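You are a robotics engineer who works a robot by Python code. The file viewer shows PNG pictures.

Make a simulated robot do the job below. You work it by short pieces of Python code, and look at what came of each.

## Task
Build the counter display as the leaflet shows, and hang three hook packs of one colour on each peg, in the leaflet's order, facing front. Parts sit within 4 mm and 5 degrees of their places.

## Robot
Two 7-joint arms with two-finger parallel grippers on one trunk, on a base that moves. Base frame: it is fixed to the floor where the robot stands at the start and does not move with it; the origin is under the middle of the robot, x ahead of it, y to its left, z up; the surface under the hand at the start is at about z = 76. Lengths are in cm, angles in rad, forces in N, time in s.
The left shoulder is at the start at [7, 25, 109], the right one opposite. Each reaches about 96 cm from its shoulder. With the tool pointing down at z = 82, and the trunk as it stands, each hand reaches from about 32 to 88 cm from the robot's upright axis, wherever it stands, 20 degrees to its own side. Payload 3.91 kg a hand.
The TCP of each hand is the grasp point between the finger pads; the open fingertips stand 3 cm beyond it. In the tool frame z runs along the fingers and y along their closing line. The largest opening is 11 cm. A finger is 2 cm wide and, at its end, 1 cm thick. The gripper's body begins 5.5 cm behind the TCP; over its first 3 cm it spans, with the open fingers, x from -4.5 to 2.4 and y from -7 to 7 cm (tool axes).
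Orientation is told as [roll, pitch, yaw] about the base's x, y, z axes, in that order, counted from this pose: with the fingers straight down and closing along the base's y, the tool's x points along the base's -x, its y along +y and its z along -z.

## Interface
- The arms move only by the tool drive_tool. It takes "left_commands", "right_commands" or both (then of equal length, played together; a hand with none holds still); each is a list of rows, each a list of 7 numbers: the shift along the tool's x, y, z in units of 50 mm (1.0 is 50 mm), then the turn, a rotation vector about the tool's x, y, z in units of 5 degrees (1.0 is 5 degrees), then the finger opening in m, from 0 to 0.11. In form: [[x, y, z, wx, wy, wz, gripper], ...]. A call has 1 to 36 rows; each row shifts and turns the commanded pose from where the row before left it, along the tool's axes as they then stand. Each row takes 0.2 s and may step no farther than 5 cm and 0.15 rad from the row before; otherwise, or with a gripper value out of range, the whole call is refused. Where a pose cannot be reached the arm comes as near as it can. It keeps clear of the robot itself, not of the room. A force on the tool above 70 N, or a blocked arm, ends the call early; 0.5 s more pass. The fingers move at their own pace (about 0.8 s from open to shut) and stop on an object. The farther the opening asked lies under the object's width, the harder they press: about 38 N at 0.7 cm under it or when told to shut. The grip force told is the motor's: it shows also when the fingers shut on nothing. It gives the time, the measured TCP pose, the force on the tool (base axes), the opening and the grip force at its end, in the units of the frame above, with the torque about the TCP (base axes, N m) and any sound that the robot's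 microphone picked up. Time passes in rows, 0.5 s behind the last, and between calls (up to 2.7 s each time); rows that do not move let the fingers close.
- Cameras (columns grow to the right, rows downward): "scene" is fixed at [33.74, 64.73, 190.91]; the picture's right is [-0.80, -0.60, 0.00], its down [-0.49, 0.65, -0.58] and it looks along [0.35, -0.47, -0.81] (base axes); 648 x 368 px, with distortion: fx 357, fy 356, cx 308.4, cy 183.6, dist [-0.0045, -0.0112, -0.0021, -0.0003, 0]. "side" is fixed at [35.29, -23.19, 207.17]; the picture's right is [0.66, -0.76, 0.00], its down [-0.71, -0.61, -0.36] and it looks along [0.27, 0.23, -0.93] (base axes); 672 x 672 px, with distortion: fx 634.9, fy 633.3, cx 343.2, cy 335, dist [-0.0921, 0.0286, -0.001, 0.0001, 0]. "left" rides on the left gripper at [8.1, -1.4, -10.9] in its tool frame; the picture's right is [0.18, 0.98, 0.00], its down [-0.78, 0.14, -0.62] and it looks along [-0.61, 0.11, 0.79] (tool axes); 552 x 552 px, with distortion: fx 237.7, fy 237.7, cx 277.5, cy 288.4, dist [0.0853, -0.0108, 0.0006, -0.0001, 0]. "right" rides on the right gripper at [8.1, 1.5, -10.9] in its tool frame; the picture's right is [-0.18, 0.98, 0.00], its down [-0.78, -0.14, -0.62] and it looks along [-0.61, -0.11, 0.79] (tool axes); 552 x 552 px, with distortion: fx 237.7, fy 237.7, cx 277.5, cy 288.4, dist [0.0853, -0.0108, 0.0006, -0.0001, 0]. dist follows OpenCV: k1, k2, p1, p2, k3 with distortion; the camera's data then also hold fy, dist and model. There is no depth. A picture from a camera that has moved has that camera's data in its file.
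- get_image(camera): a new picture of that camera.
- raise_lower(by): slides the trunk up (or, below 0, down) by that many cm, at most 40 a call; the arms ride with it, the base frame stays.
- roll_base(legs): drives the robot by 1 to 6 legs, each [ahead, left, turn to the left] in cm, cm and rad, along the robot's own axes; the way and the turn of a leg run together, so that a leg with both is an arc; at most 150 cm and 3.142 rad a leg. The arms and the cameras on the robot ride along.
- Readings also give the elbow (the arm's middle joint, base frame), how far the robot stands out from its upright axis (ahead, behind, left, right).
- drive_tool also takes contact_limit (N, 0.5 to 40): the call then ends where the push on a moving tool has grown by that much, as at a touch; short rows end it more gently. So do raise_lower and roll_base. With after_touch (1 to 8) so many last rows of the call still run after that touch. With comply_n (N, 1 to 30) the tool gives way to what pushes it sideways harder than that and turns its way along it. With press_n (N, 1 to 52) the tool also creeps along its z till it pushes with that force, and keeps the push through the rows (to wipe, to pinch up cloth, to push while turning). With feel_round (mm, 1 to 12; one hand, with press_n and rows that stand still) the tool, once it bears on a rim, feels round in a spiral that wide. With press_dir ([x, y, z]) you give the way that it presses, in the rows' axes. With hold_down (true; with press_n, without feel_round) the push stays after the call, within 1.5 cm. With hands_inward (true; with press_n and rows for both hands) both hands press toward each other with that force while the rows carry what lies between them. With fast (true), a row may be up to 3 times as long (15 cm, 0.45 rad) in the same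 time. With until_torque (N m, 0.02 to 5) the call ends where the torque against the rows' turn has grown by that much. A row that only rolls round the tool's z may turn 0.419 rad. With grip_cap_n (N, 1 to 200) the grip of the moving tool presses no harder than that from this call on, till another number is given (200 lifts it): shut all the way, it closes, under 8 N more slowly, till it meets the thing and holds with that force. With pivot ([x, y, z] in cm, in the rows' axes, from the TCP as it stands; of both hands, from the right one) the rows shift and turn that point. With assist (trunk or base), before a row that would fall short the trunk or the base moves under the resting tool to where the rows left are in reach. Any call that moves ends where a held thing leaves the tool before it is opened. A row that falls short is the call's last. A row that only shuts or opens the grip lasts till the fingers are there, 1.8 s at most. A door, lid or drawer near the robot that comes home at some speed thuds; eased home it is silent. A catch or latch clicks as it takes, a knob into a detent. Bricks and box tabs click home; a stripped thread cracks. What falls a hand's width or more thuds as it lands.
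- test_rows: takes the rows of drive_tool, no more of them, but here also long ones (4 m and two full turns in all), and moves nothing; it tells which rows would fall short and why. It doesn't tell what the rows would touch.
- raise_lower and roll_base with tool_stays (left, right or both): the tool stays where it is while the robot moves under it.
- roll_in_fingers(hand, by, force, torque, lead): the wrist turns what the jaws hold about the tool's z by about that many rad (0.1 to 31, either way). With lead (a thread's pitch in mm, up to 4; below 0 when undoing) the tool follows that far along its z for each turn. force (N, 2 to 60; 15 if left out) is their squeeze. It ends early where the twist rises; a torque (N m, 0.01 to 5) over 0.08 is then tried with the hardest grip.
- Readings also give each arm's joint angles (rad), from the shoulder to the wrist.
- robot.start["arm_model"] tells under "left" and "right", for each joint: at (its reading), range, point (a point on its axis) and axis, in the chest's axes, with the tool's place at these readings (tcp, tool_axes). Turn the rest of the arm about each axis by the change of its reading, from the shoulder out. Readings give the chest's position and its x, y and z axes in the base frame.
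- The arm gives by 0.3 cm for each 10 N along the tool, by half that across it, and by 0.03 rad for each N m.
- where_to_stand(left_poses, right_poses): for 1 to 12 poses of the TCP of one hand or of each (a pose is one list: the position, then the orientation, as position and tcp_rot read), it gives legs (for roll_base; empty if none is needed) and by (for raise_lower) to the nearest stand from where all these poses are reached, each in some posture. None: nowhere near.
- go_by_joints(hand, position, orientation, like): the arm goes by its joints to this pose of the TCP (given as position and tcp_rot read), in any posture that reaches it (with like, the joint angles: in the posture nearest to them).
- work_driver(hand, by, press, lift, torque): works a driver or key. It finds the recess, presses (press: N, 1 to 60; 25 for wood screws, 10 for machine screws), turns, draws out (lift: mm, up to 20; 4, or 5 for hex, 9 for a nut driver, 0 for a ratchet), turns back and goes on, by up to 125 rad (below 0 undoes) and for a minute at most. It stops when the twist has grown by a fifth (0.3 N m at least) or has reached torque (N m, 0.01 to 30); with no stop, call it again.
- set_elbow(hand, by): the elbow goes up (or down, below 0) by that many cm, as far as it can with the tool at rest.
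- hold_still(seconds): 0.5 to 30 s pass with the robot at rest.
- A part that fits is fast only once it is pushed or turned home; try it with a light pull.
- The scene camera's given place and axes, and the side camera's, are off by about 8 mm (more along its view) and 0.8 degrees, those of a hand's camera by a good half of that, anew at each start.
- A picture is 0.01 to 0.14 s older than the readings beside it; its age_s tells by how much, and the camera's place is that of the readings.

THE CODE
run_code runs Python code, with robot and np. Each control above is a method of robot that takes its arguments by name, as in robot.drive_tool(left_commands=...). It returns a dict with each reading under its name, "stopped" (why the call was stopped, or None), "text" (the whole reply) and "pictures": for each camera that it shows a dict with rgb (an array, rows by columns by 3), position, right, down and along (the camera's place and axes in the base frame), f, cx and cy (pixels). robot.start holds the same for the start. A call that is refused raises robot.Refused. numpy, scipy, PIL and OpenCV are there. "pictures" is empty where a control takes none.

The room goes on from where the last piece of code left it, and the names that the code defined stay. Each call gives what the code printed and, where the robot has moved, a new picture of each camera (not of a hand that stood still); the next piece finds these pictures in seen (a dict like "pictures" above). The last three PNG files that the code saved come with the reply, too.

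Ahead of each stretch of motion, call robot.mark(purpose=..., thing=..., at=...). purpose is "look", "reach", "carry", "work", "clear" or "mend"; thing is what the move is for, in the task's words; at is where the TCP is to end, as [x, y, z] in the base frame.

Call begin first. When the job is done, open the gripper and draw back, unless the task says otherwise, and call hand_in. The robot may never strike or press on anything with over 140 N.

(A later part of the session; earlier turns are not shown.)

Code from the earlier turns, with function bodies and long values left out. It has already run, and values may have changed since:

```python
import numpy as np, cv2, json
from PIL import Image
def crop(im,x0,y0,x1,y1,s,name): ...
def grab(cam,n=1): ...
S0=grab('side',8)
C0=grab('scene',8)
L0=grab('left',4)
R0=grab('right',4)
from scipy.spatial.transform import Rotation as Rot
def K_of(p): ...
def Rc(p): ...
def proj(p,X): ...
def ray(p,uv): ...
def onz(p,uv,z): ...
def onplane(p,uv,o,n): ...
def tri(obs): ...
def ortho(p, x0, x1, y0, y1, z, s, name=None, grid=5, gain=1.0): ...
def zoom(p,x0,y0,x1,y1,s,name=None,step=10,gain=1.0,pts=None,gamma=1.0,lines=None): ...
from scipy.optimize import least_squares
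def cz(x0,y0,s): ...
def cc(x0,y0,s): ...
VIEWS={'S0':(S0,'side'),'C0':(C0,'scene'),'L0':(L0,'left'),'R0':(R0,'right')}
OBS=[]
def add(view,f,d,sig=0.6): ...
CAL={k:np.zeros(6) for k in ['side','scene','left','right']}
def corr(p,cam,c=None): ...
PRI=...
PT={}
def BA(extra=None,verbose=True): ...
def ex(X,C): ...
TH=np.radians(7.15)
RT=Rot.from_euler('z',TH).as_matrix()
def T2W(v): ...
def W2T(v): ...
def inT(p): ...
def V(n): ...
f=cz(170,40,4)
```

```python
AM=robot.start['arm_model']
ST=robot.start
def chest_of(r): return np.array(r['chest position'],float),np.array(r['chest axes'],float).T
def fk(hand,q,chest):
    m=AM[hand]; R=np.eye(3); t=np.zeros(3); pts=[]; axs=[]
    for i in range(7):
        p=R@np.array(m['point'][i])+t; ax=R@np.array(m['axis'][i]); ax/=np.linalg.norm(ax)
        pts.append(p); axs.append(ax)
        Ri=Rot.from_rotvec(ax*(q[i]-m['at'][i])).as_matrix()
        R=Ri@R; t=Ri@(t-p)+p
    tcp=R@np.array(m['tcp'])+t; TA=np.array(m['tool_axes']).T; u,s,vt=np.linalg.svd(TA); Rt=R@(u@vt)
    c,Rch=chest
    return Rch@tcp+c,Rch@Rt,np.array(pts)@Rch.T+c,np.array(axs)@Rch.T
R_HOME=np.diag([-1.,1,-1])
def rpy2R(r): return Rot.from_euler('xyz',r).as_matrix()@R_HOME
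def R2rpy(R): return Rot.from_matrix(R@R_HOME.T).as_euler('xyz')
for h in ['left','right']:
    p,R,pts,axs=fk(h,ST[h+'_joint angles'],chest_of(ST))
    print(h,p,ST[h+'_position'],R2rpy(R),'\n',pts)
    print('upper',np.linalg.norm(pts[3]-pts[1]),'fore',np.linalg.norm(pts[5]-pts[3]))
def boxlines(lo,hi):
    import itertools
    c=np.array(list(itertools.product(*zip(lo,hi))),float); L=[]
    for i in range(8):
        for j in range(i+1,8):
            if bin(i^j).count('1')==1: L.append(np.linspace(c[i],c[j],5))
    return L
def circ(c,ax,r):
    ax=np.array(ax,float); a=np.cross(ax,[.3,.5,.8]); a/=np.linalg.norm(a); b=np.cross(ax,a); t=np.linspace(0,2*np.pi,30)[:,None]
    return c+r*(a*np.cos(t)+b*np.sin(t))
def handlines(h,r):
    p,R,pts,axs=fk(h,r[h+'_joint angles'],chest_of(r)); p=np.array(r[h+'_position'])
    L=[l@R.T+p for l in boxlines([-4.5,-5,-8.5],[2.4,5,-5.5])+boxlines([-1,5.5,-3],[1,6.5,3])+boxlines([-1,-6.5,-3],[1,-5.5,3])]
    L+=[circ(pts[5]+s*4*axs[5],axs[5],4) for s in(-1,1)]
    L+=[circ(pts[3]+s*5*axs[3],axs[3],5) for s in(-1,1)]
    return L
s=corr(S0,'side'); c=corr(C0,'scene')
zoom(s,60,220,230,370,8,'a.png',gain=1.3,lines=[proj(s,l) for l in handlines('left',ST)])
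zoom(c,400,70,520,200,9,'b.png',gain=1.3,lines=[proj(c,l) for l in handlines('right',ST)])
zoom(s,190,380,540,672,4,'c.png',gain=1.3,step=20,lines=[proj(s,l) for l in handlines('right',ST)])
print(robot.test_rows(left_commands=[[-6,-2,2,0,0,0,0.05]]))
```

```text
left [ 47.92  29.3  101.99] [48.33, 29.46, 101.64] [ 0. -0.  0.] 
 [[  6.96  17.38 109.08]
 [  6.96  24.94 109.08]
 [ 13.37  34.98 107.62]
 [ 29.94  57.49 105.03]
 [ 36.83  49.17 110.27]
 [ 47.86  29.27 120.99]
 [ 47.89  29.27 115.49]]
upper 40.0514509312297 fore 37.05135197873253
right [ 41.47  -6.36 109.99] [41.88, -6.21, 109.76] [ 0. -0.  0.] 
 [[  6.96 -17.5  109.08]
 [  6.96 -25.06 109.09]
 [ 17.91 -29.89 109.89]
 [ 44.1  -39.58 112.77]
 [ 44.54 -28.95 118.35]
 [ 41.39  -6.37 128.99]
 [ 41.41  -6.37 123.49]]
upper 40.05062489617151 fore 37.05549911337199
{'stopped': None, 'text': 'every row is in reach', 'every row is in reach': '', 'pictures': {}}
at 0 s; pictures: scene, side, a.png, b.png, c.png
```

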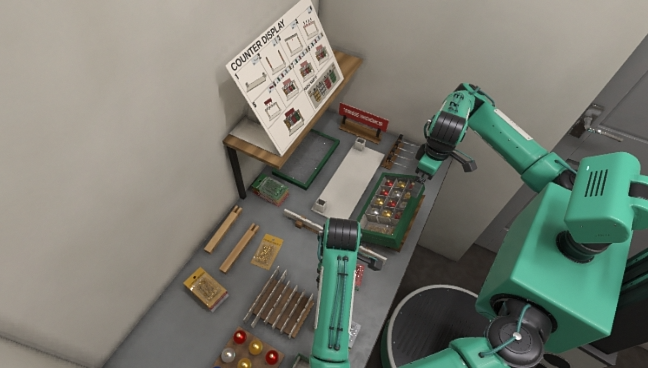

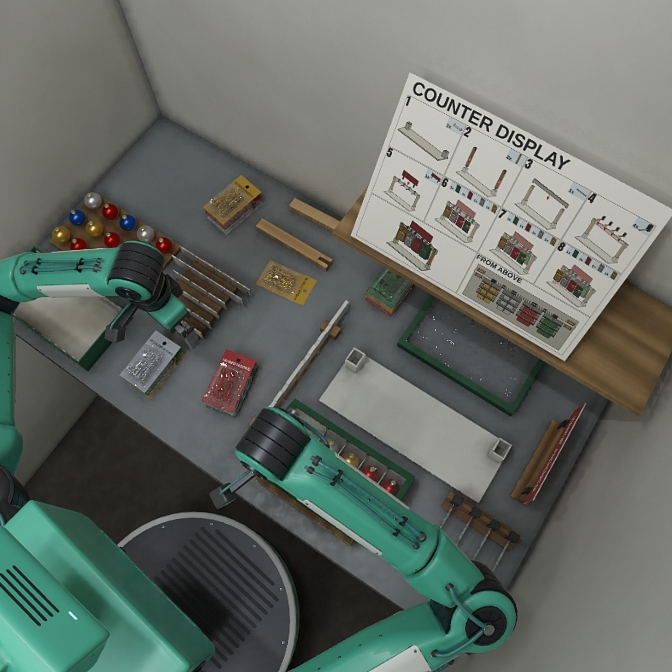

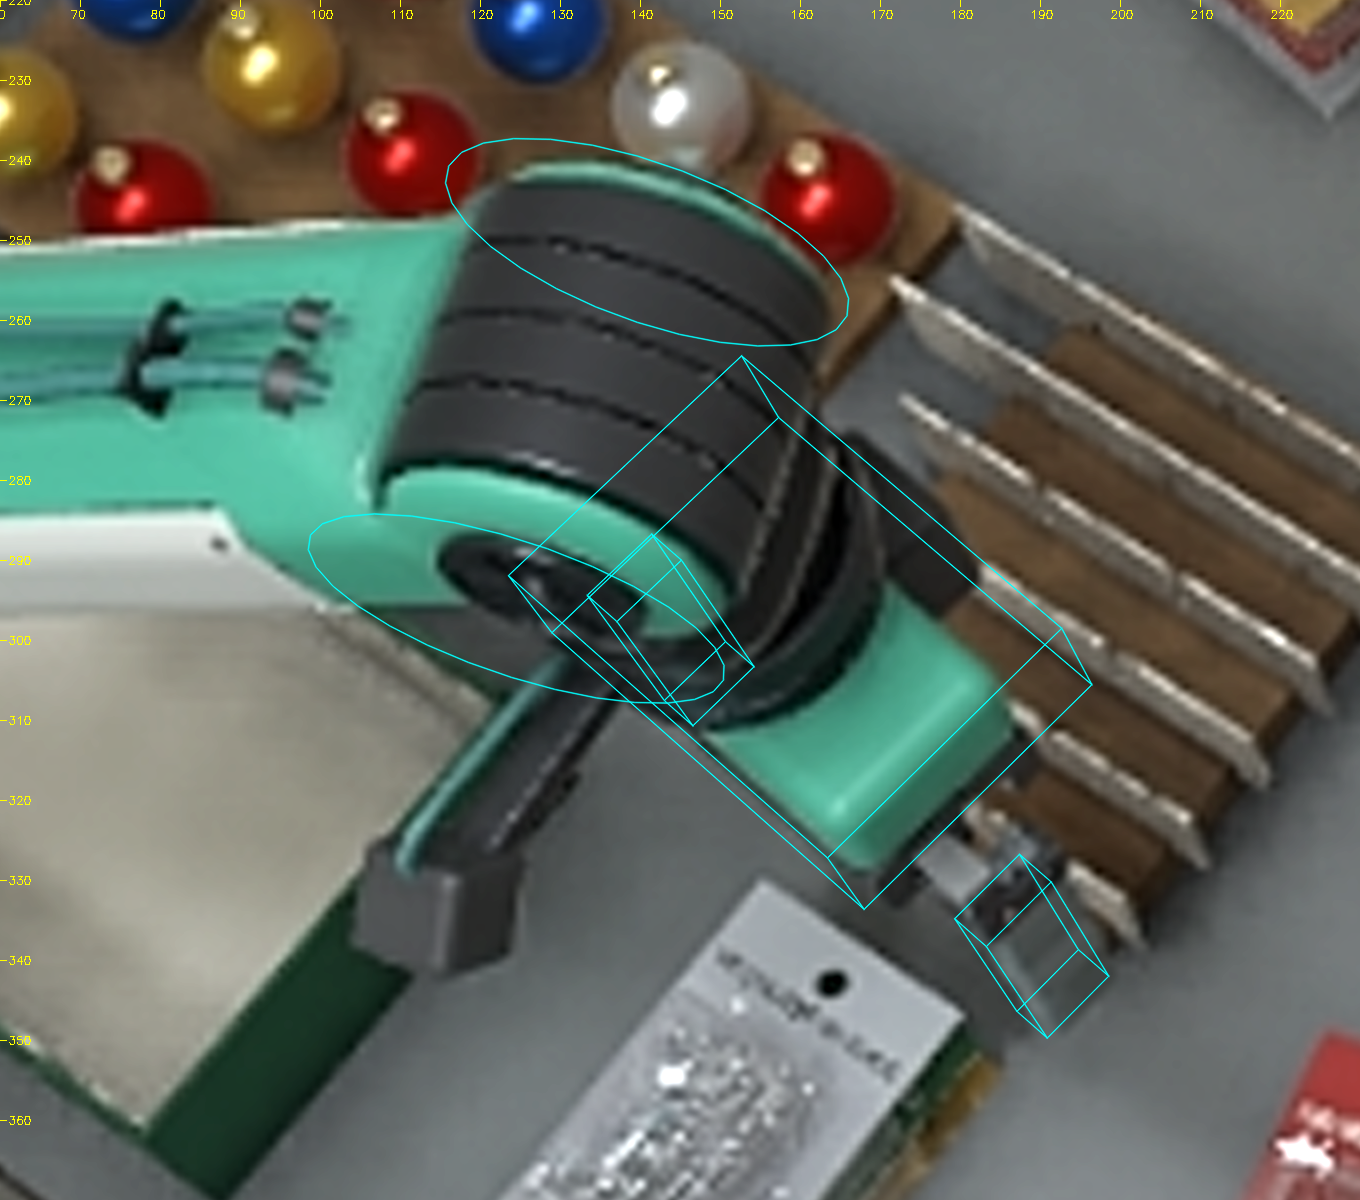

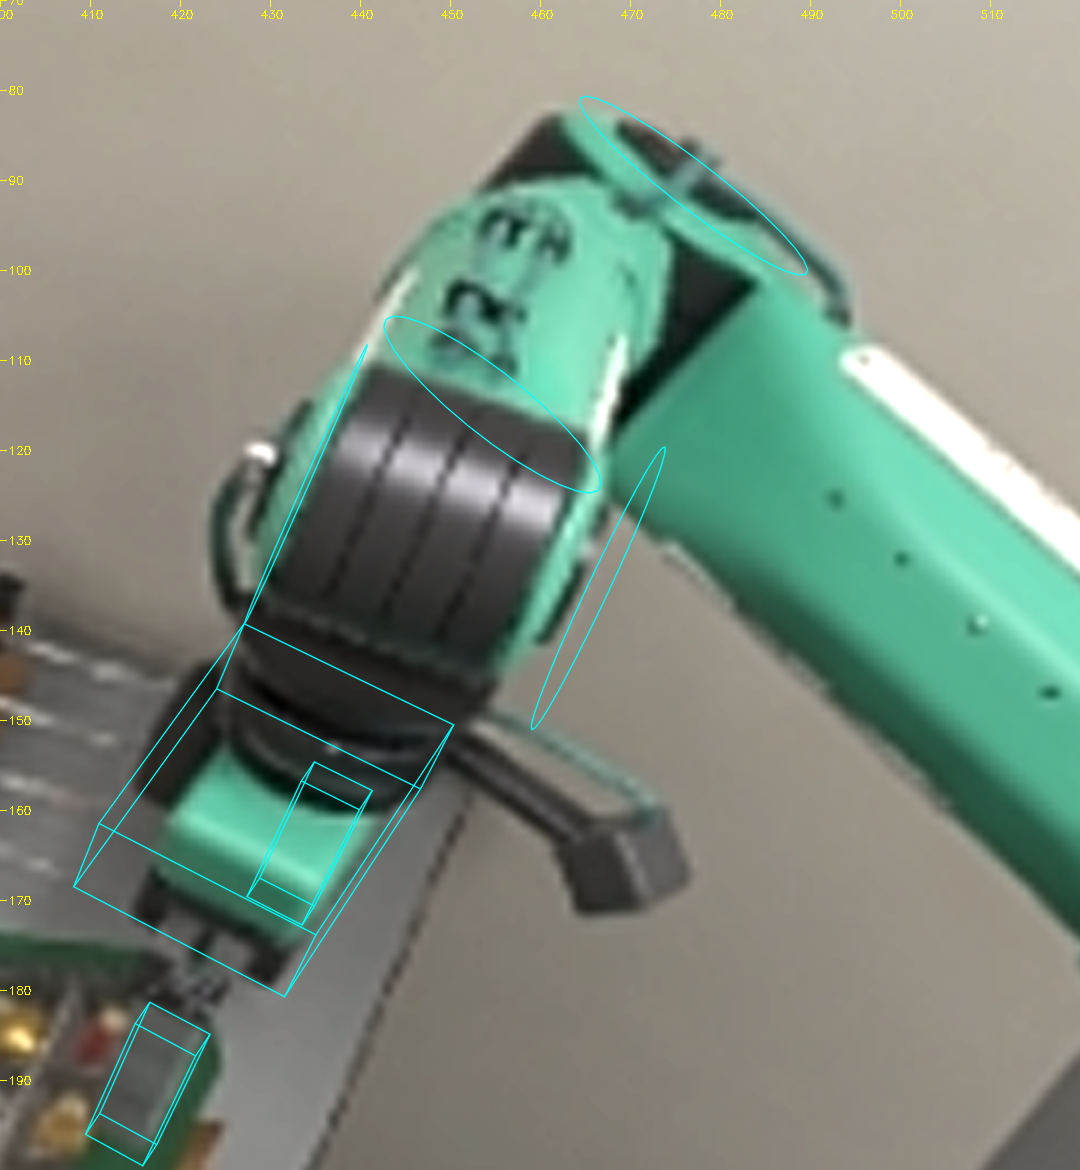

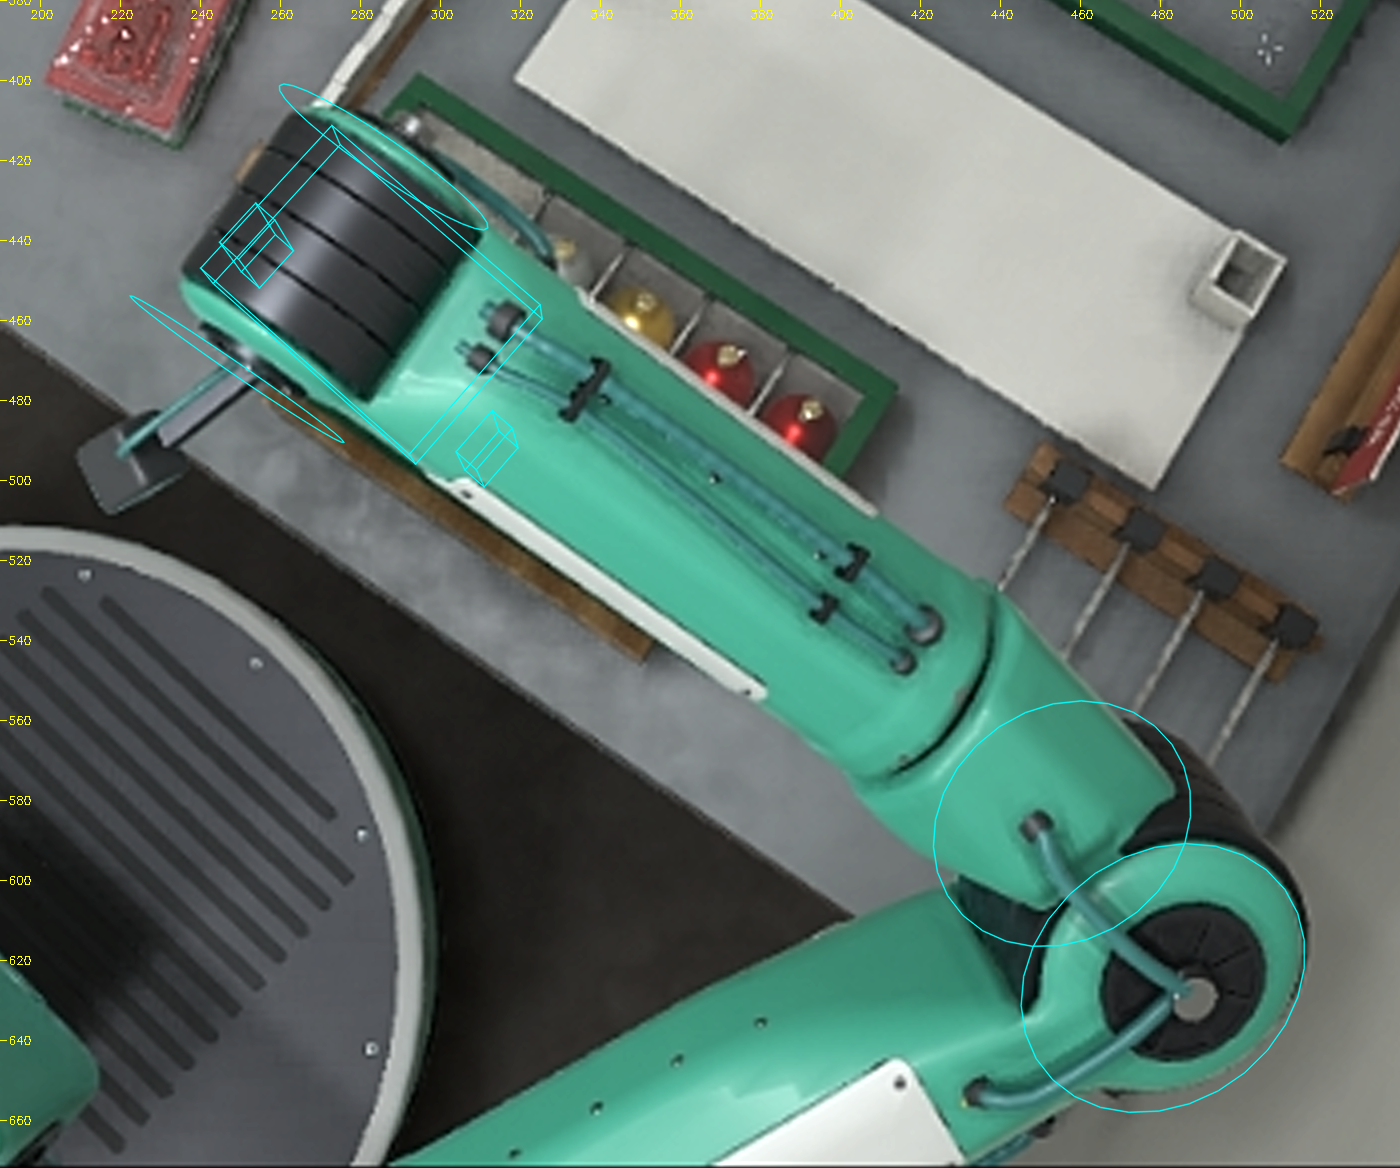

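```python
s=V('S0'); c=V('C0'); r=V('R0'); l=V('L0')
print('right wall/floor scene',onz(c,(421,248),0),onz(c,(458,264),0), 'R0',onz(r,(169,141),0),onz(r,(120,42),0))
print('left wall/floor',onz(s,(97,397),0),onz(s,(55,440),0),'table corner',onz(s,(160,116),76))
print('door handle',onplane(c,(590,112),[0,-57.5,0],[0,1,0]),onplane(c,(625,137),[0,-52,0],[0,1,0]))
zoom(s,430,390,600,590,7,'a.png',gain=1.6)
zoom(r,80,240,200,380,10,'b.png',gain=1.8)
zoom(c,330,90,430,180,12,'c.png',gain=1.3)
def toolR(zdir,xhint):
    z=np.array(zdir,float); z/=np.linalg.norm(z); x=np.array(xhint,float); x-=z*(x@z); x/=np.linalg.norm(x)
    return np.stack([x,np.cross(z,x),z],1)
def poseW(p,R): return list(T2W(p))+list(R2rpy(RT@R))
for ps in ([poseW([96,19,79],toolR([.2,.5,-.8],[0,1,0]))],[poseW([110,19,85],toolR([0,0,-1],[0,1,0]))],[poseW([125,19,85],toolR([0,0,-1],[0,1,0]))]):
    print(robot.where_to_stand(left_poses=[[float(v) for v in q] for q in ps])['text'])
```

```text
right wall/floor scene [ 25.49 -55.03   0.  ] [  3.6  -55.71  -0.  ] R0 [ 33.71 -57.08   0.  ] [  5.62 -56.3    0.  ]
left wall/floor [33.9  73.57  0.  ] [14.39 75.69  0.  ] table corner [99.85 73.75 76.  ]
door handle [  3.18 -57.5  115.05] [ -7.55 -52.   114.33]
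legs: [[22.5, 0.0, 0.0]]
by: 0.0
legs: [[30.0, 7.5, 0.0], [0.0, 0.0, -0.524]]
by: 10.0
legs: None
by: None
at 0 s; pictures: scene, side, a.png, b.png, c.png
```

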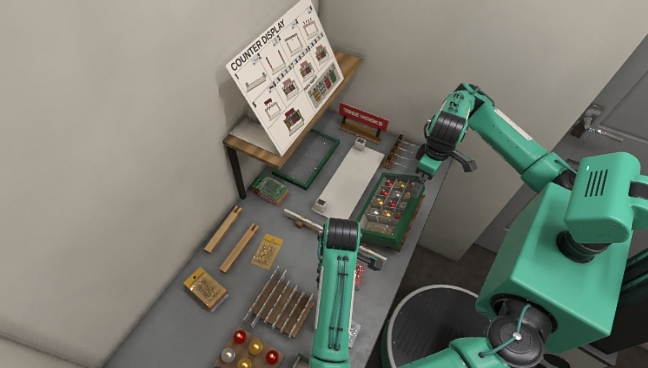

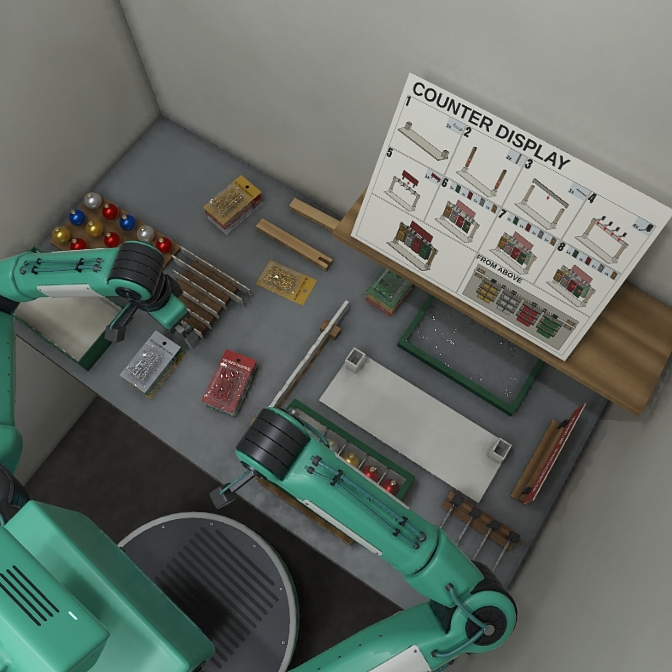

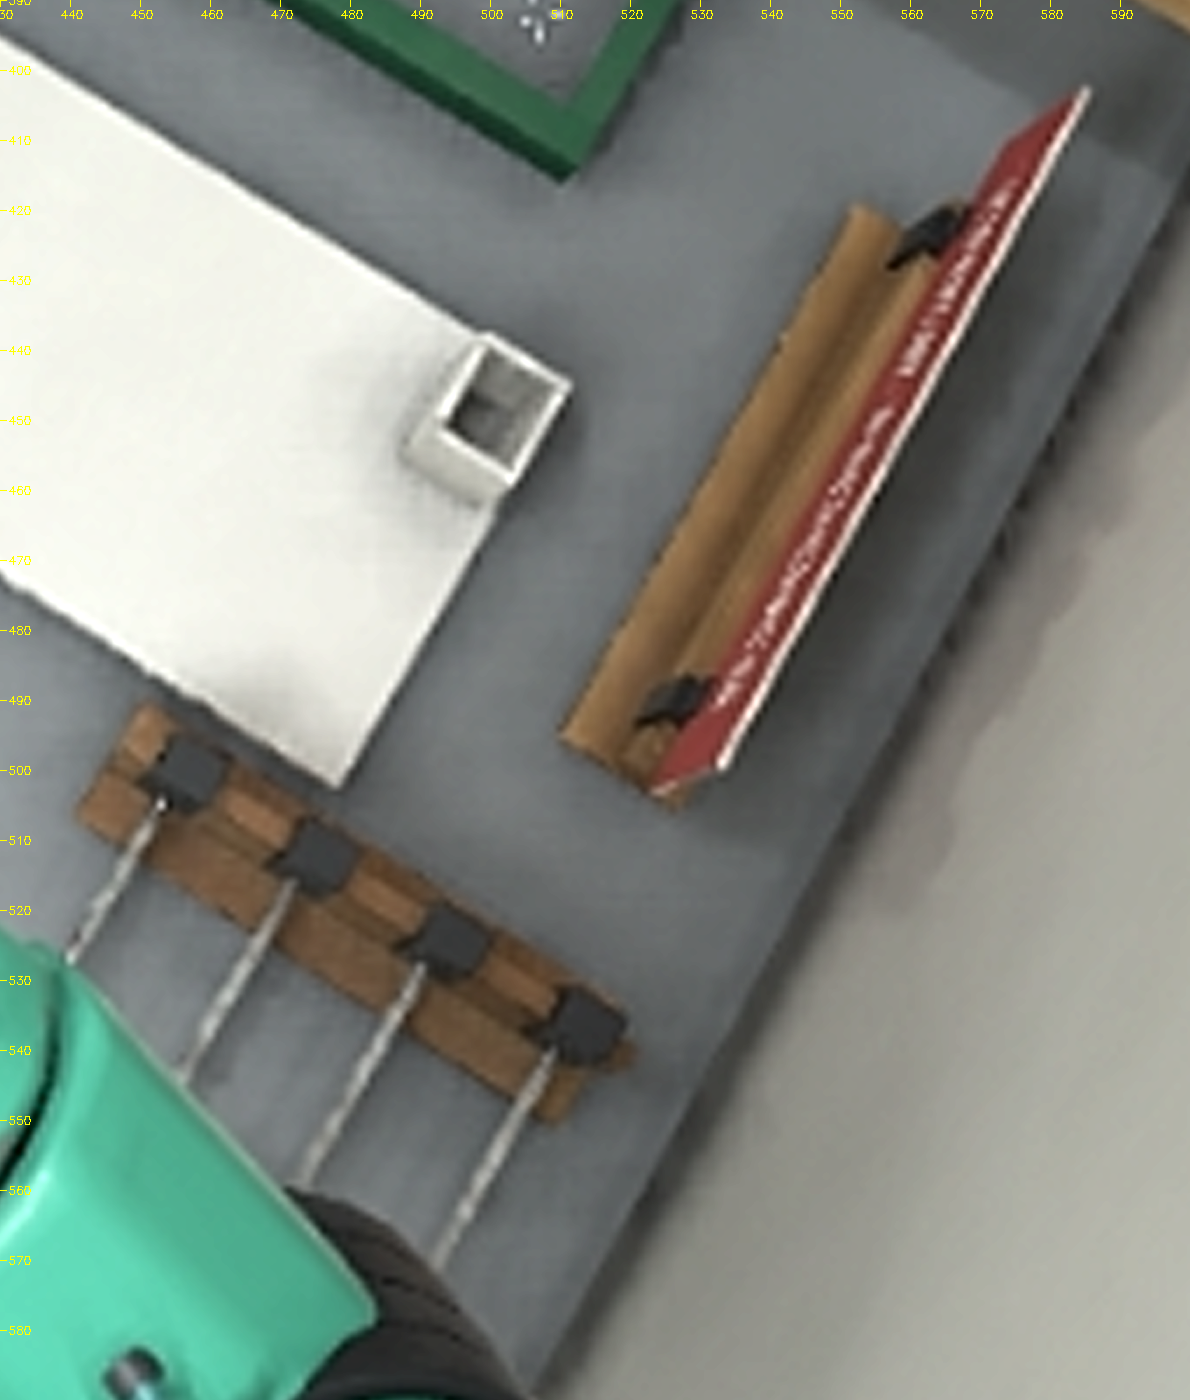

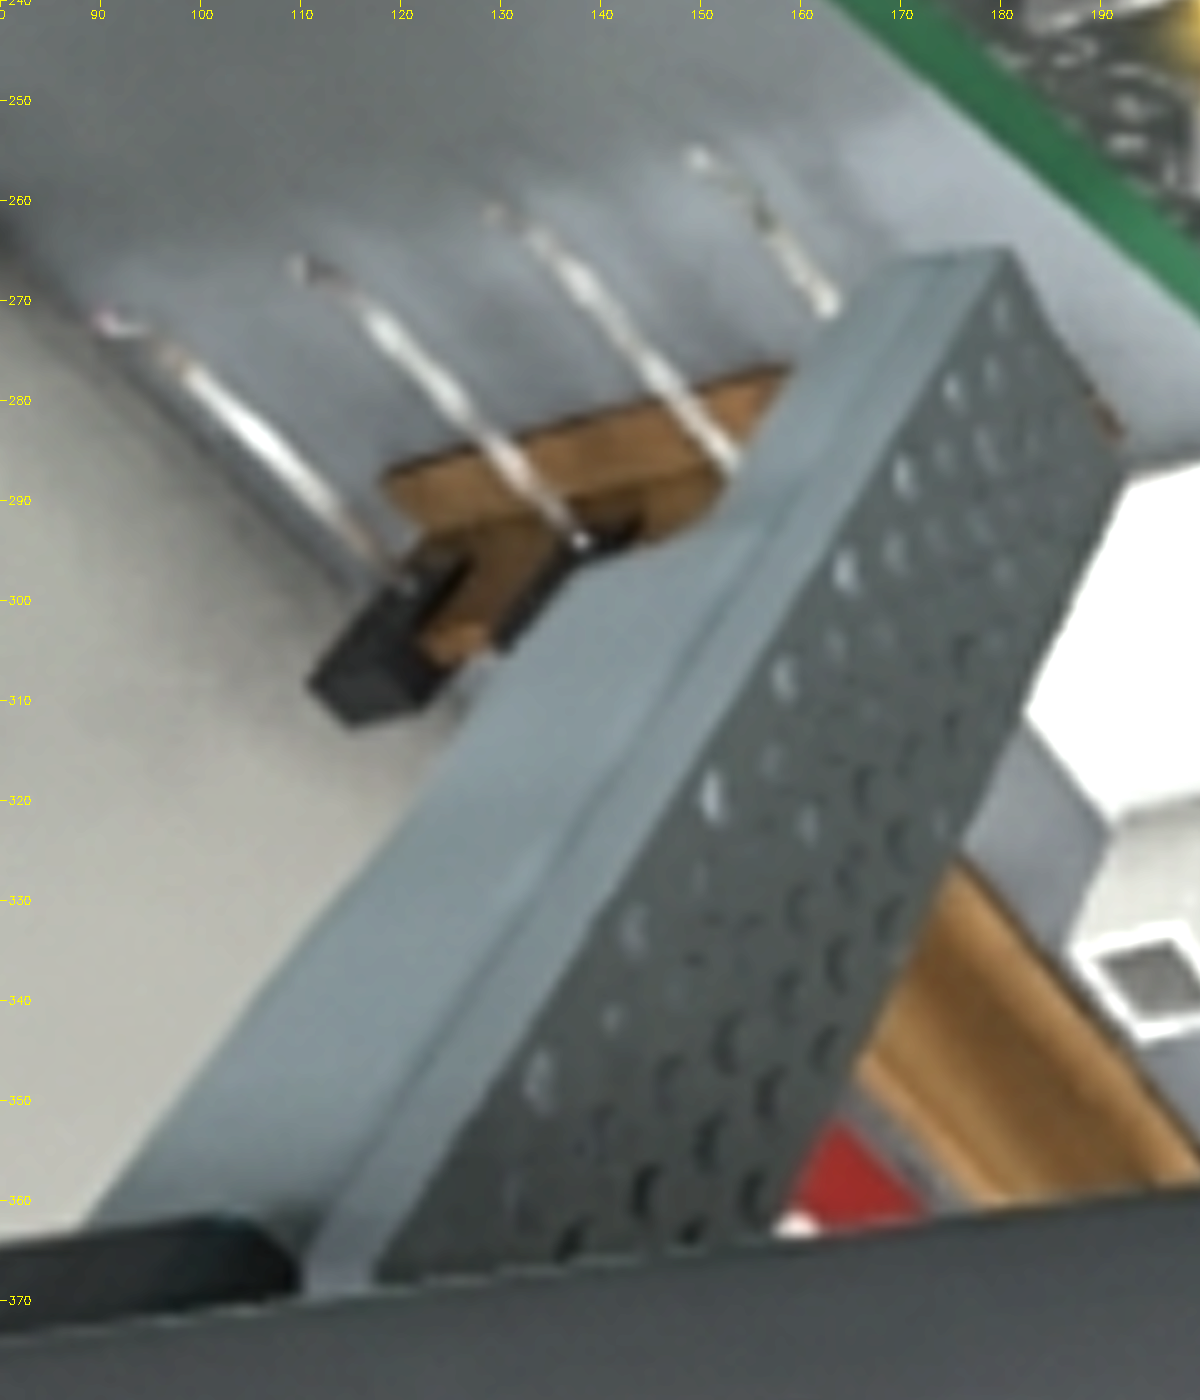

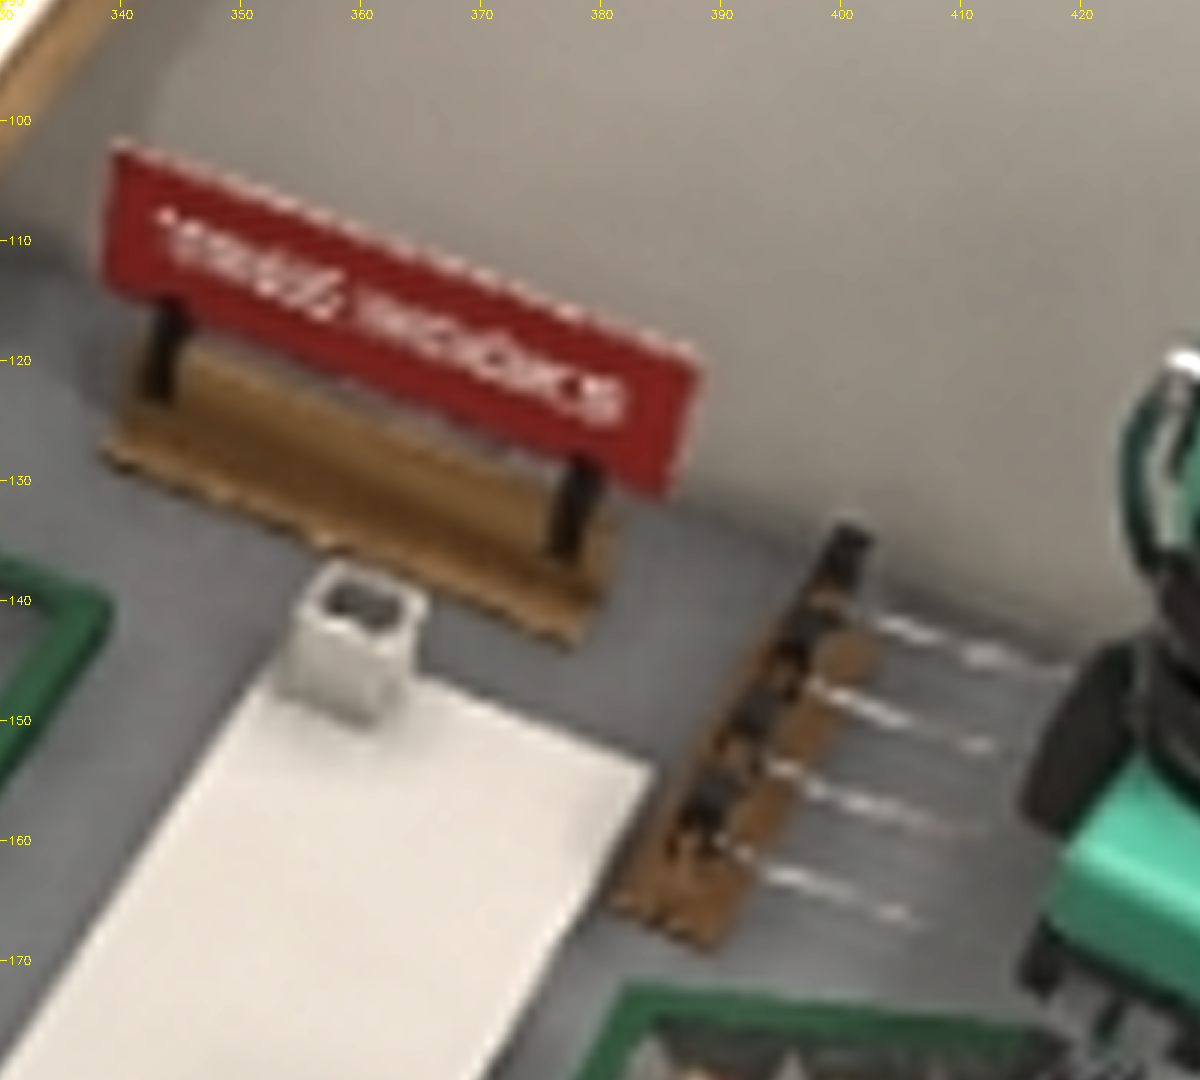

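```python
d2r=np.radians
def rv(v): return Rot.from_rotvec(v).as_matrix()
def logR(R): return Rot.from_matrix(R).as_rotvec()
def Rx(d): return rv([d2r(d),0,0])
def Ry(d): return rv([0,d2r(d),0])
def Rz(d): return rv([0,0,d2r(d)])
_AM={}
for h in AM:
    m=AM[h]; ax=np.array(m['axis']); ax/=np.linalg.norm(ax,axis=1)[:,None]
    Ks=[np.array([[0,-a[2],a[1]],[a[2],0,-a[0]],[-a[1],a[0],0]]) for a in ax]
    u,s_,vt=np.linalg.svd(np.array(m['tool_axes']).T)
    _AM[h]=(np.array(m['point']),ax,Ks,[k@k for k in Ks],np.array(m['at']),np.array(m['tcp']),u@vt,np.array(m['range']))
def fk(hand,q,chest):
    P,A,Ks,K2,at,tcp,TA,_=_AM[hand]; c,Rch=chest; R=Rch.copy(); t=c.copy(); pts=np.zeros((7,3)); axs=np.zeros((7,3)); I=np.eye(3)
    for i in range(7):
        pts[i]=R@P[i]+t; axs[i]=R@A[i]; d=q[i]-at[i]
        R=R@(I+np.sin(d)*Ks[i]+(1-np.cos(d))*K2[i]); t=pts[i]-R@P[i]
    return R@tcp+t,R@TA,pts,axs
def jac(p,pts,axs): return np.vstack([np.cross(axs,p-pts).T/30,axs.T])
def ik(hand,q,chest,p,R,it=25,m=0.02,avoid=0.0):
    rg=_AM[hand][7]; q=np.array(q,float)
    for k in range(it):
        pp,RR,pts,axs=fk(hand,q,chest)
        e=np.concatenate([(p-pp)/30,logR(R@RR.T)])
        if np.abs(e).max()<3e-4 and k>0: break
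        J=jac(pp,pts,axs); e=e*min(1,0.4/np.linalg.norm(e))
        free=np.ones(7,bool)
        for _ in range(3):
            Jf=J*free; Ji=Jf.T@np.linalg.inv(Jf@Jf.T+1e-4*np.eye(6)); dq=Ji@e
            if avoid and k==0:
                g=np.maximum(0,0.35-(q-rg[:,0]))-np.maximum(0,0.35-(rg[:,1]-q)); dq+=(np.eye(7)-Ji@Jf)@(g*free)*avoid
            bad=free&(((q+dq<rg[:,0]+m)&(dq<0)&(q<=rg[:,0]+m+1e-6))|((q+dq>rg[:,1]-m)&(dq>0)&(q>=rg[:,1]-m-1e-6)))
            if not bad.any(): break
            free&=~bad
        q=np.clip(q+dq,rg[:,0]+m,rg[:,1]-m)
    pp,RR,pts,axs=fk(hand,q,chest)
    return q,np.linalg.norm(p-pp)+30*np.linalg.norm(logR(R@RR.T)),pts
def manifold(hand,q,chest,p,R,n=60):
    # all postures on the self-motion curve through q
    rg=_AM[hand][7]; out=[]
    q,e,pts=ik(hand,q,chest,p,R,it=80)
    if e>0.3: return []
    for sg in (1,-1):
        qq=q.copy(); prev=None; br=[]
        for k in range(n):
            pp,RR,pts,axs=fk(hand,qq,chest); v=np.linalg.svd(jac(pp,pts,axs))[2][-1]
            if prev is None: v=v*np.sign(v[2])*sg
            elif v@prev<0: v=-v
            prev=v; q2=qq+0.12*v
            if (q2<rg[:,0]+.02).any() or (q2>rg[:,1]-.02).any(): break
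            qq,e,pts=ik(hand,q2,chest,p,R,it=4); br.append((qq,pts))
        out=out+br if sg==1 else br[::-1]+[(q,fk(hand,q,chest)[2])]+out
    return out
def chestT(r):
    c,R=chest_of(r); return W2T(c),RT.T@R
def stand(a,l,hd,dz): return np.array([a,l,109.05+dz]),Rz(hd)
def packR(u,n,a):
    u=np.array(u,float); n=np.array(n,float); a=d2r(a)
    return toolR(-n*np.cos(a)-u*np.sin(a),u*np.cos(a)-n*np.sin(a))
def tipP(t,R): return np.array(t,float)-3*R[:,2]
U=lambda d: np.array([np.cos(d2r(d)),np.sin(d2r(d)),0])
EZ=np.array([0,0,1.]); EA=np.array([1.,0,0]); EL=np.array([0,1.,0])
Rp=toolR([0,np.sin(d2r(35)),-np.cos(d2r(35))],[0,1,0]); Rpp=Rx(-90)@Rp
Rh=packR(EZ,-EA,25)
KEY=[('post1',[87.3,20,78.8],Rp),('sockR',[70.5,-39.5,94],Rpp),('post2',[95,17,78.8],Ry(-15)@Rp),('sockL',[70.5,-4.3,88],Rpp),
 ('D',tipP([89,-3,76.5],packR(EA,EZ,-25)),packR(EA,EZ,-25)),('D2',tipP([90,16,77],packR(EL,EZ,25)),packR(EL,EZ,25)),('A',tipP([85,40,77],packR(U(-10),EZ,12)),packR(U(-10),EZ,12)),
 ('B',tipP([46,30,77],packR(EA,EZ,25)),packR(EA,EZ,25)),('C',tipP([52,13,77],packR(U(12),EZ,25)),packR(U(12),EZ,25)),('hangL',tipP([60,-11.7,89],Rh),Rh),('hangR',tipP([68,-35.7,89],Rh),Rh)]
def follow(hand,q,chest,p0,R0,p1,R1,n=12):
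    w=logR(R1@R0.T); E=0
    for t in np.linspace(0,1,n+1)[1:]:
        q,e,pts=ik(hand,q,chest,p0+(np.array(p1)-p0)*t,rv(w*t)@R0,avoid=0.3); E=max(E,e)
    return q,e,pts,E
for st in [(12,3,0,0),(15,5,0,8),(15,5,-7,8),(18,5,0,12)]:
    ch=stand(*st); q=np.array(ST['left_joint angles']); p0,R0_,_,_=fk('left',q,ch); print('stand',st)
    for n,p,R in KEY:
        q,e,pts,E=follow('left',q,ch,p0,R0_,p,R); p0,R0_=np.array(p,float),R
        mf=manifold('left',q,ch,p0,R)
        print('%6s'%n,q,'e%.1f'%e,'elb',np.round(pts[3]),'range',len(mf),(np.round(mf[0][1][3]),np.round(mf[-1][1][3])) if mf else '')
```

```text
stand (12, 3, 0, 0)
 post1 [ 1.45  0.1  -1.83  0.78  1.22 -1.7  -0.86] e0.0 elb [ 58.  30. 104.] range 37 (array([ 58.,  25., 112.]), array([51., 14., 90.]))
 sockR [ 1.73 -0.38 -2.02  0.91  2.84 -0.44 -0.99] e3.8 elb [ 55.  11. 114.] range 0 
 post2 [ 1.41 -0.26 -2.54  0.12  1.81 -1.36 -1.  ] e0.0 elb [ 56.  17. 101.] range 56 (array([ 56.,  17., 101.]), array([ 56.,  17., 101.]))
 sockL [ 1.52  0.46 -1.77  1.64  2.16 -0.53 -0.81] e0.0 elb [ 55.  44. 107.] range 35 (array([ 56.,  41., 116.]), array([40., 13., 78.]))
     D [ 1.63 -0.06 -2.11  0.99  1.51 -0.94 -1.96] e0.0 elb [ 58.  24. 111.] range 31 (array([ 57.,  18., 116.]), array([48., 13., 86.]))
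    D2 [ 1.49  0.34 -1.81  0.8   2.13 -1.16 -1.26] e0.0 elb [ 57.  39. 106.] range 45 (array([ 58.,  35., 112.]), array([54., 15., 97.]))
     A [ 0.89  0.61 -0.25  0.86  0.55 -1.99 -2.98] e38.6 elb [46. 50. 90.] range 0 
     B [ 0.89  1.05 -1.15  2.2   1.6  -1.81 -2.01] e0.0 elb [36. 62. 96.] range 20 (array([ 44.,  58., 119.]), array([35., 60., 92.]))
     C [ 1.06  0.62 -1.3   1.97  1.62 -1.72 -1.6 ] e0.0 elb [48. 50. 93.] range 23 (array([ 54.,  38., 125.]), array([45., 47., 86.]))
 hangL [ 1.56 -0.17 -1.86  1.96  0.5  -1.94 -1.05] e0.0 elb [ 58.  19. 108.] range 9 (array([ 52.,  12., 124.]), array([ 58.,  20., 106.]))
 hangR [ 0.93 -0.38 -1.4   1.38  2.84  1.55  1.37] e13.0 elb [48. 11. 88.] range 0 
stand (15, 5, 0, 8)
 post1 [ 1.33  0.08 -1.83  0.79  1.16 -1.65 -0.76] e0.0 elb [ 60.  31. 107.] range 36 (array([ 61.,  25., 115.]), array([51., 16., 94.]))
 sockR [ 1.19 -0.38 -1.32  0.74  1.26 -0.72 -0.31] e21.1 elb [ 56.  13. 104.] range 0 
 post2 [ 1.31 -0.22 -2.12  0.24  1.32 -1.34 -0.84] e0.0 elb [ 59.  20. 106.] range 38 (array([ 59.,  19., 107.]), array([ 57.,  16., 103.]))
 sockL [ 1.19  0.44 -1.54  1.64  1.74 -0.6  -0.65] e0.0 elb [ 56.  45. 103.] range 35 (array([ 60.,  41., 118.]), array([37., 16., 83.]))
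     D [ 1.43 -0.07 -1.98  0.98  1.23 -0.98 -1.87] e0.0 elb [ 61.  25. 111.] range 29 (array([ 60.,  19., 119.]), array([48., 15., 91.]))
    D2 [ 1.28  0.35 -1.58  0.87  1.85 -1.12 -1.18] e0.0 elb [ 58.  42. 106.] range 43 (array([ 61.,  37., 117.]), array([54., 17., 98.]))
     A [ 1.36  0.56 -1.71  0.9   1.62 -1.47 -2.97] e0.0 elb [ 56.  50. 110.] range 7 (array([ 56.,  49., 112.]), array([ 55.,  49., 105.]))
     B [ 1.25  1.01 -1.83  2.18  1.53 -1.4  -1.98] e0.0 elb [ 43.  63. 109.] range 23 (array([ 51.,  56., 123.]), array([33., 59., 92.]))
     C [ 1.23  0.58 -1.73  1.94  1.62 -1.35 -1.6 ] e0.0 elb [ 54.  50. 105.] range 23 (array([ 60.,  38., 126.]), array([44., 46., 88.]))
 hangL [ 1.53 -0.32 -2.07  1.86  0.53 -1.89 -0.84] e0.0 elb [ 59.  16. 115.] range 5 (array([ 59.,  14., 117.]), array([ 59.,  18., 109.]))
 hangR [-0.21 -0.38  2.55  2.49 -2.84 -1.99 -2.98] e119.0 elb [12. 16. 81.] range 0 
stand (15, 5, -7, 8)
 post1 [ 1.33  0.29 -1.8   0.99  1.15 -1.68 -0.66] e0.0 elb [ 63.  34. 108.] range 39 (array([ 65.,  27., 117.]), array([50., 12., 92.]))
 sockR [ 1.15 -0.32 -1.23  0.9   1.35 -0.77 -0.48] e0.0 elb [ 57.  10. 102.] range 20 (array([ 59.,   9., 118.]), array([54.,  9., 99.]))
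 post2 [ 1.33  0.12 -1.83  0.68  1.03 -1.48 -0.64] e0.0 elb [ 63.  27. 107.] range 38 (array([ 64.,  23., 113.]), array([54., 12., 97.]))
 sockL [ 0.98  0.58 -1.28  1.75  1.53 -0.73 -0.55] e0.0 elb [56. 45. 99.] range 39 (array([ 63.,  41., 119.]), array([37., 13., 83.]))
     D [ 1.35  0.15 -1.8   1.14  1.03 -1.1  -1.81] e0.0 elb [ 64.  28. 108.] range 32 (array([ 64.,  20., 120.]), array([46., 11., 89.]))
    D2 [ 1.16  0.56 -1.36  1.06  1.67 -1.17 -1.08] e0.0 elb [ 59.  44. 104.] range 47 (array([ 63.,  38., 119.]), array([55., 12., 98.]))
     A [ 1.25  0.78 -1.51  1.07  1.5  -1.52 -2.9 ] e0.0 elb [ 56.  52. 108.] range 17 (array([ 59.,  49., 118.]), array([ 54.,  50., 100.]))
     B [ 1.02  1.18 -1.61  2.25  1.47 -1.44 -1.96] e0.0 elb [ 43.  63. 108.] range 25 (array([ 52.,  58., 121.]), array([33., 60., 93.]))
     C [ 1.06  0.74 -1.55  2.03  1.53 -1.43 -1.55] e0.0 elb [ 54.  51. 102.] range 24 (array([ 63.,  38., 126.]), array([45., 47., 88.]))
 hangL [ 1.49 -0.21 -2.05  1.92  0.51 -1.99 -0.83] e0.0 elb [ 62.  14. 113.] range 6 (array([ 58.,   8., 123.]), array([ 62.,  14., 113.]))
 hangR [ 0.   -0.38  2.17  2.49 -2.84 -1.99 -2.98] e133.4 elb [22. 16. 79.] range 0 
stand (18, 5, 0, 12)
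 post1 [ 1.28  0.11 -1.84  0.89  1.12 -1.63 -0.68] e0.0 elb [ 63.  33. 109.] range 36 (array([ 64.,  26., 118.]), array([51., 16., 94.]))
 sockR [ 1.33 -0.38 -1.76  0.82  1.79 -0.46 -0.4 ] e12.4 elb [ 60.  13. 112.] range 0 
 post2 [ 1.36 -0.16 -2.37  0.5   1.51 -1.28 -0.64] e0.0 elb [ 63.  22. 112.] range 34 (array([ 63.,  21., 112.]), array([ 56.,  16., 100.]))
 sockL [ 1.26  0.44 -1.76  1.68  1.79 -0.41 -0.66] e0.0 elb [ 60.  45. 109.] range 37 (array([ 63.,  41., 119.]), array([36., 16., 86.]))
     D [ 1.46 -0.09 -2.16  1.04  1.27 -0.88 -1.73] e0.0 elb [ 64.  25. 116.] range 29 (array([ 63.,  19., 121.]), array([48., 15., 92.]))
    D2 [ 1.3   0.39 -1.76  0.98  1.95 -0.97 -1.16] e0.0 elb [ 61.  43. 111.] range 42 (array([ 64.,  38., 120.]), array([54., 16., 98.]))
     A [ 1.36  0.6  -1.85  1.01  1.69 -1.35 -2.92] e0.0 elb [ 58.  51. 114.] range 15 (array([ 60.,  49., 119.]), array([ 54.,  50., 104.]))
     B [ 1.29  0.98 -2.03  2.18  1.45 -1.25 -1.94] e0.0 elb [ 47.  62. 114.] range 23 (array([ 54.,  57., 122.]), array([32., 58., 94.]))
     C [ 1.24  0.56 -1.88  1.96  1.57 -1.21 -1.57] e0.0 elb [ 57.  50. 110.] range 24 (array([ 64.,  38., 126.]), array([42., 45., 88.]))
 hangL [ 1.46 -0.38 -2.15  1.84  0.51 -1.93 -0.77] e0.0 elb [ 61.  13. 116.] range 3 (array([ 61.,  13., 116.]), array([ 61.,  16., 112.]))
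 hangR [-1.01 -0.38  1.64  0.96 -2.84 -1.99 -2.98] e184.9 elb [ -8.  17. 101.] range 0
at 0 s; pictures: none, as the robot has not moved
```

```python
import time,scipy
print(scipy.__version__)
Z0={}
for h in AM:
    p,R,pts,axs=fk(h,np.zeros(7),(np.zeros(3),np.eye(3))); Z0[h]=(p,R,pts,axs); print(h,p,'\n',pts,'\n',axs,'\n',R)
```

```text
1.16.1
left [  6.95  25.   -95.92] 
 [[  6.6   17.34   0.07]
 [  6.6   24.9    0.08]
 [  6.65  24.92 -11.92]
 [  8.75  24.94 -39.92]
 [  6.79  24.95 -51.77]
 [  6.88  24.97 -76.92]
 [  6.91  24.98 -82.42]] 
 [[ 0. -1. -0.]
 [ 1. -0.  0.]
 [-0. -0.  1.]
 [ 0. -1. -0.]
 [-0. -0.  1.]
 [ 0. -1. -0.]
 [-0. -0.  1.]] 
 [[-1. -0.  0.]
 [-0.  1.  0.]
 [-0.  0. -1.]]
right [  6.94 -25.   -95.97] 
 [[  6.6  -17.54   0.04]
 [  6.61 -25.1    0.03]
 [  6.65 -25.09 -11.96]
 [  8.75 -25.06 -39.96]
 [  6.79 -25.05 -51.81]
 [  6.88 -25.02 -76.97]
 [  6.89 -25.02 -82.47]] 
 [[ 0. -1. -0.]
 [-1.  0. -0.]
 [ 0.  0. -1.]
 [ 0. -1. -0.]
 [ 0.  0. -1.]
 [ 0. -1. -0.]
 [ 0.  0. -1.]] 
 [[-1. -0.  0.]
 [-0.  1.  0.]
 [-0.  0. -1.]]
at 0 s; pictures: none, as the robot has not moved
```

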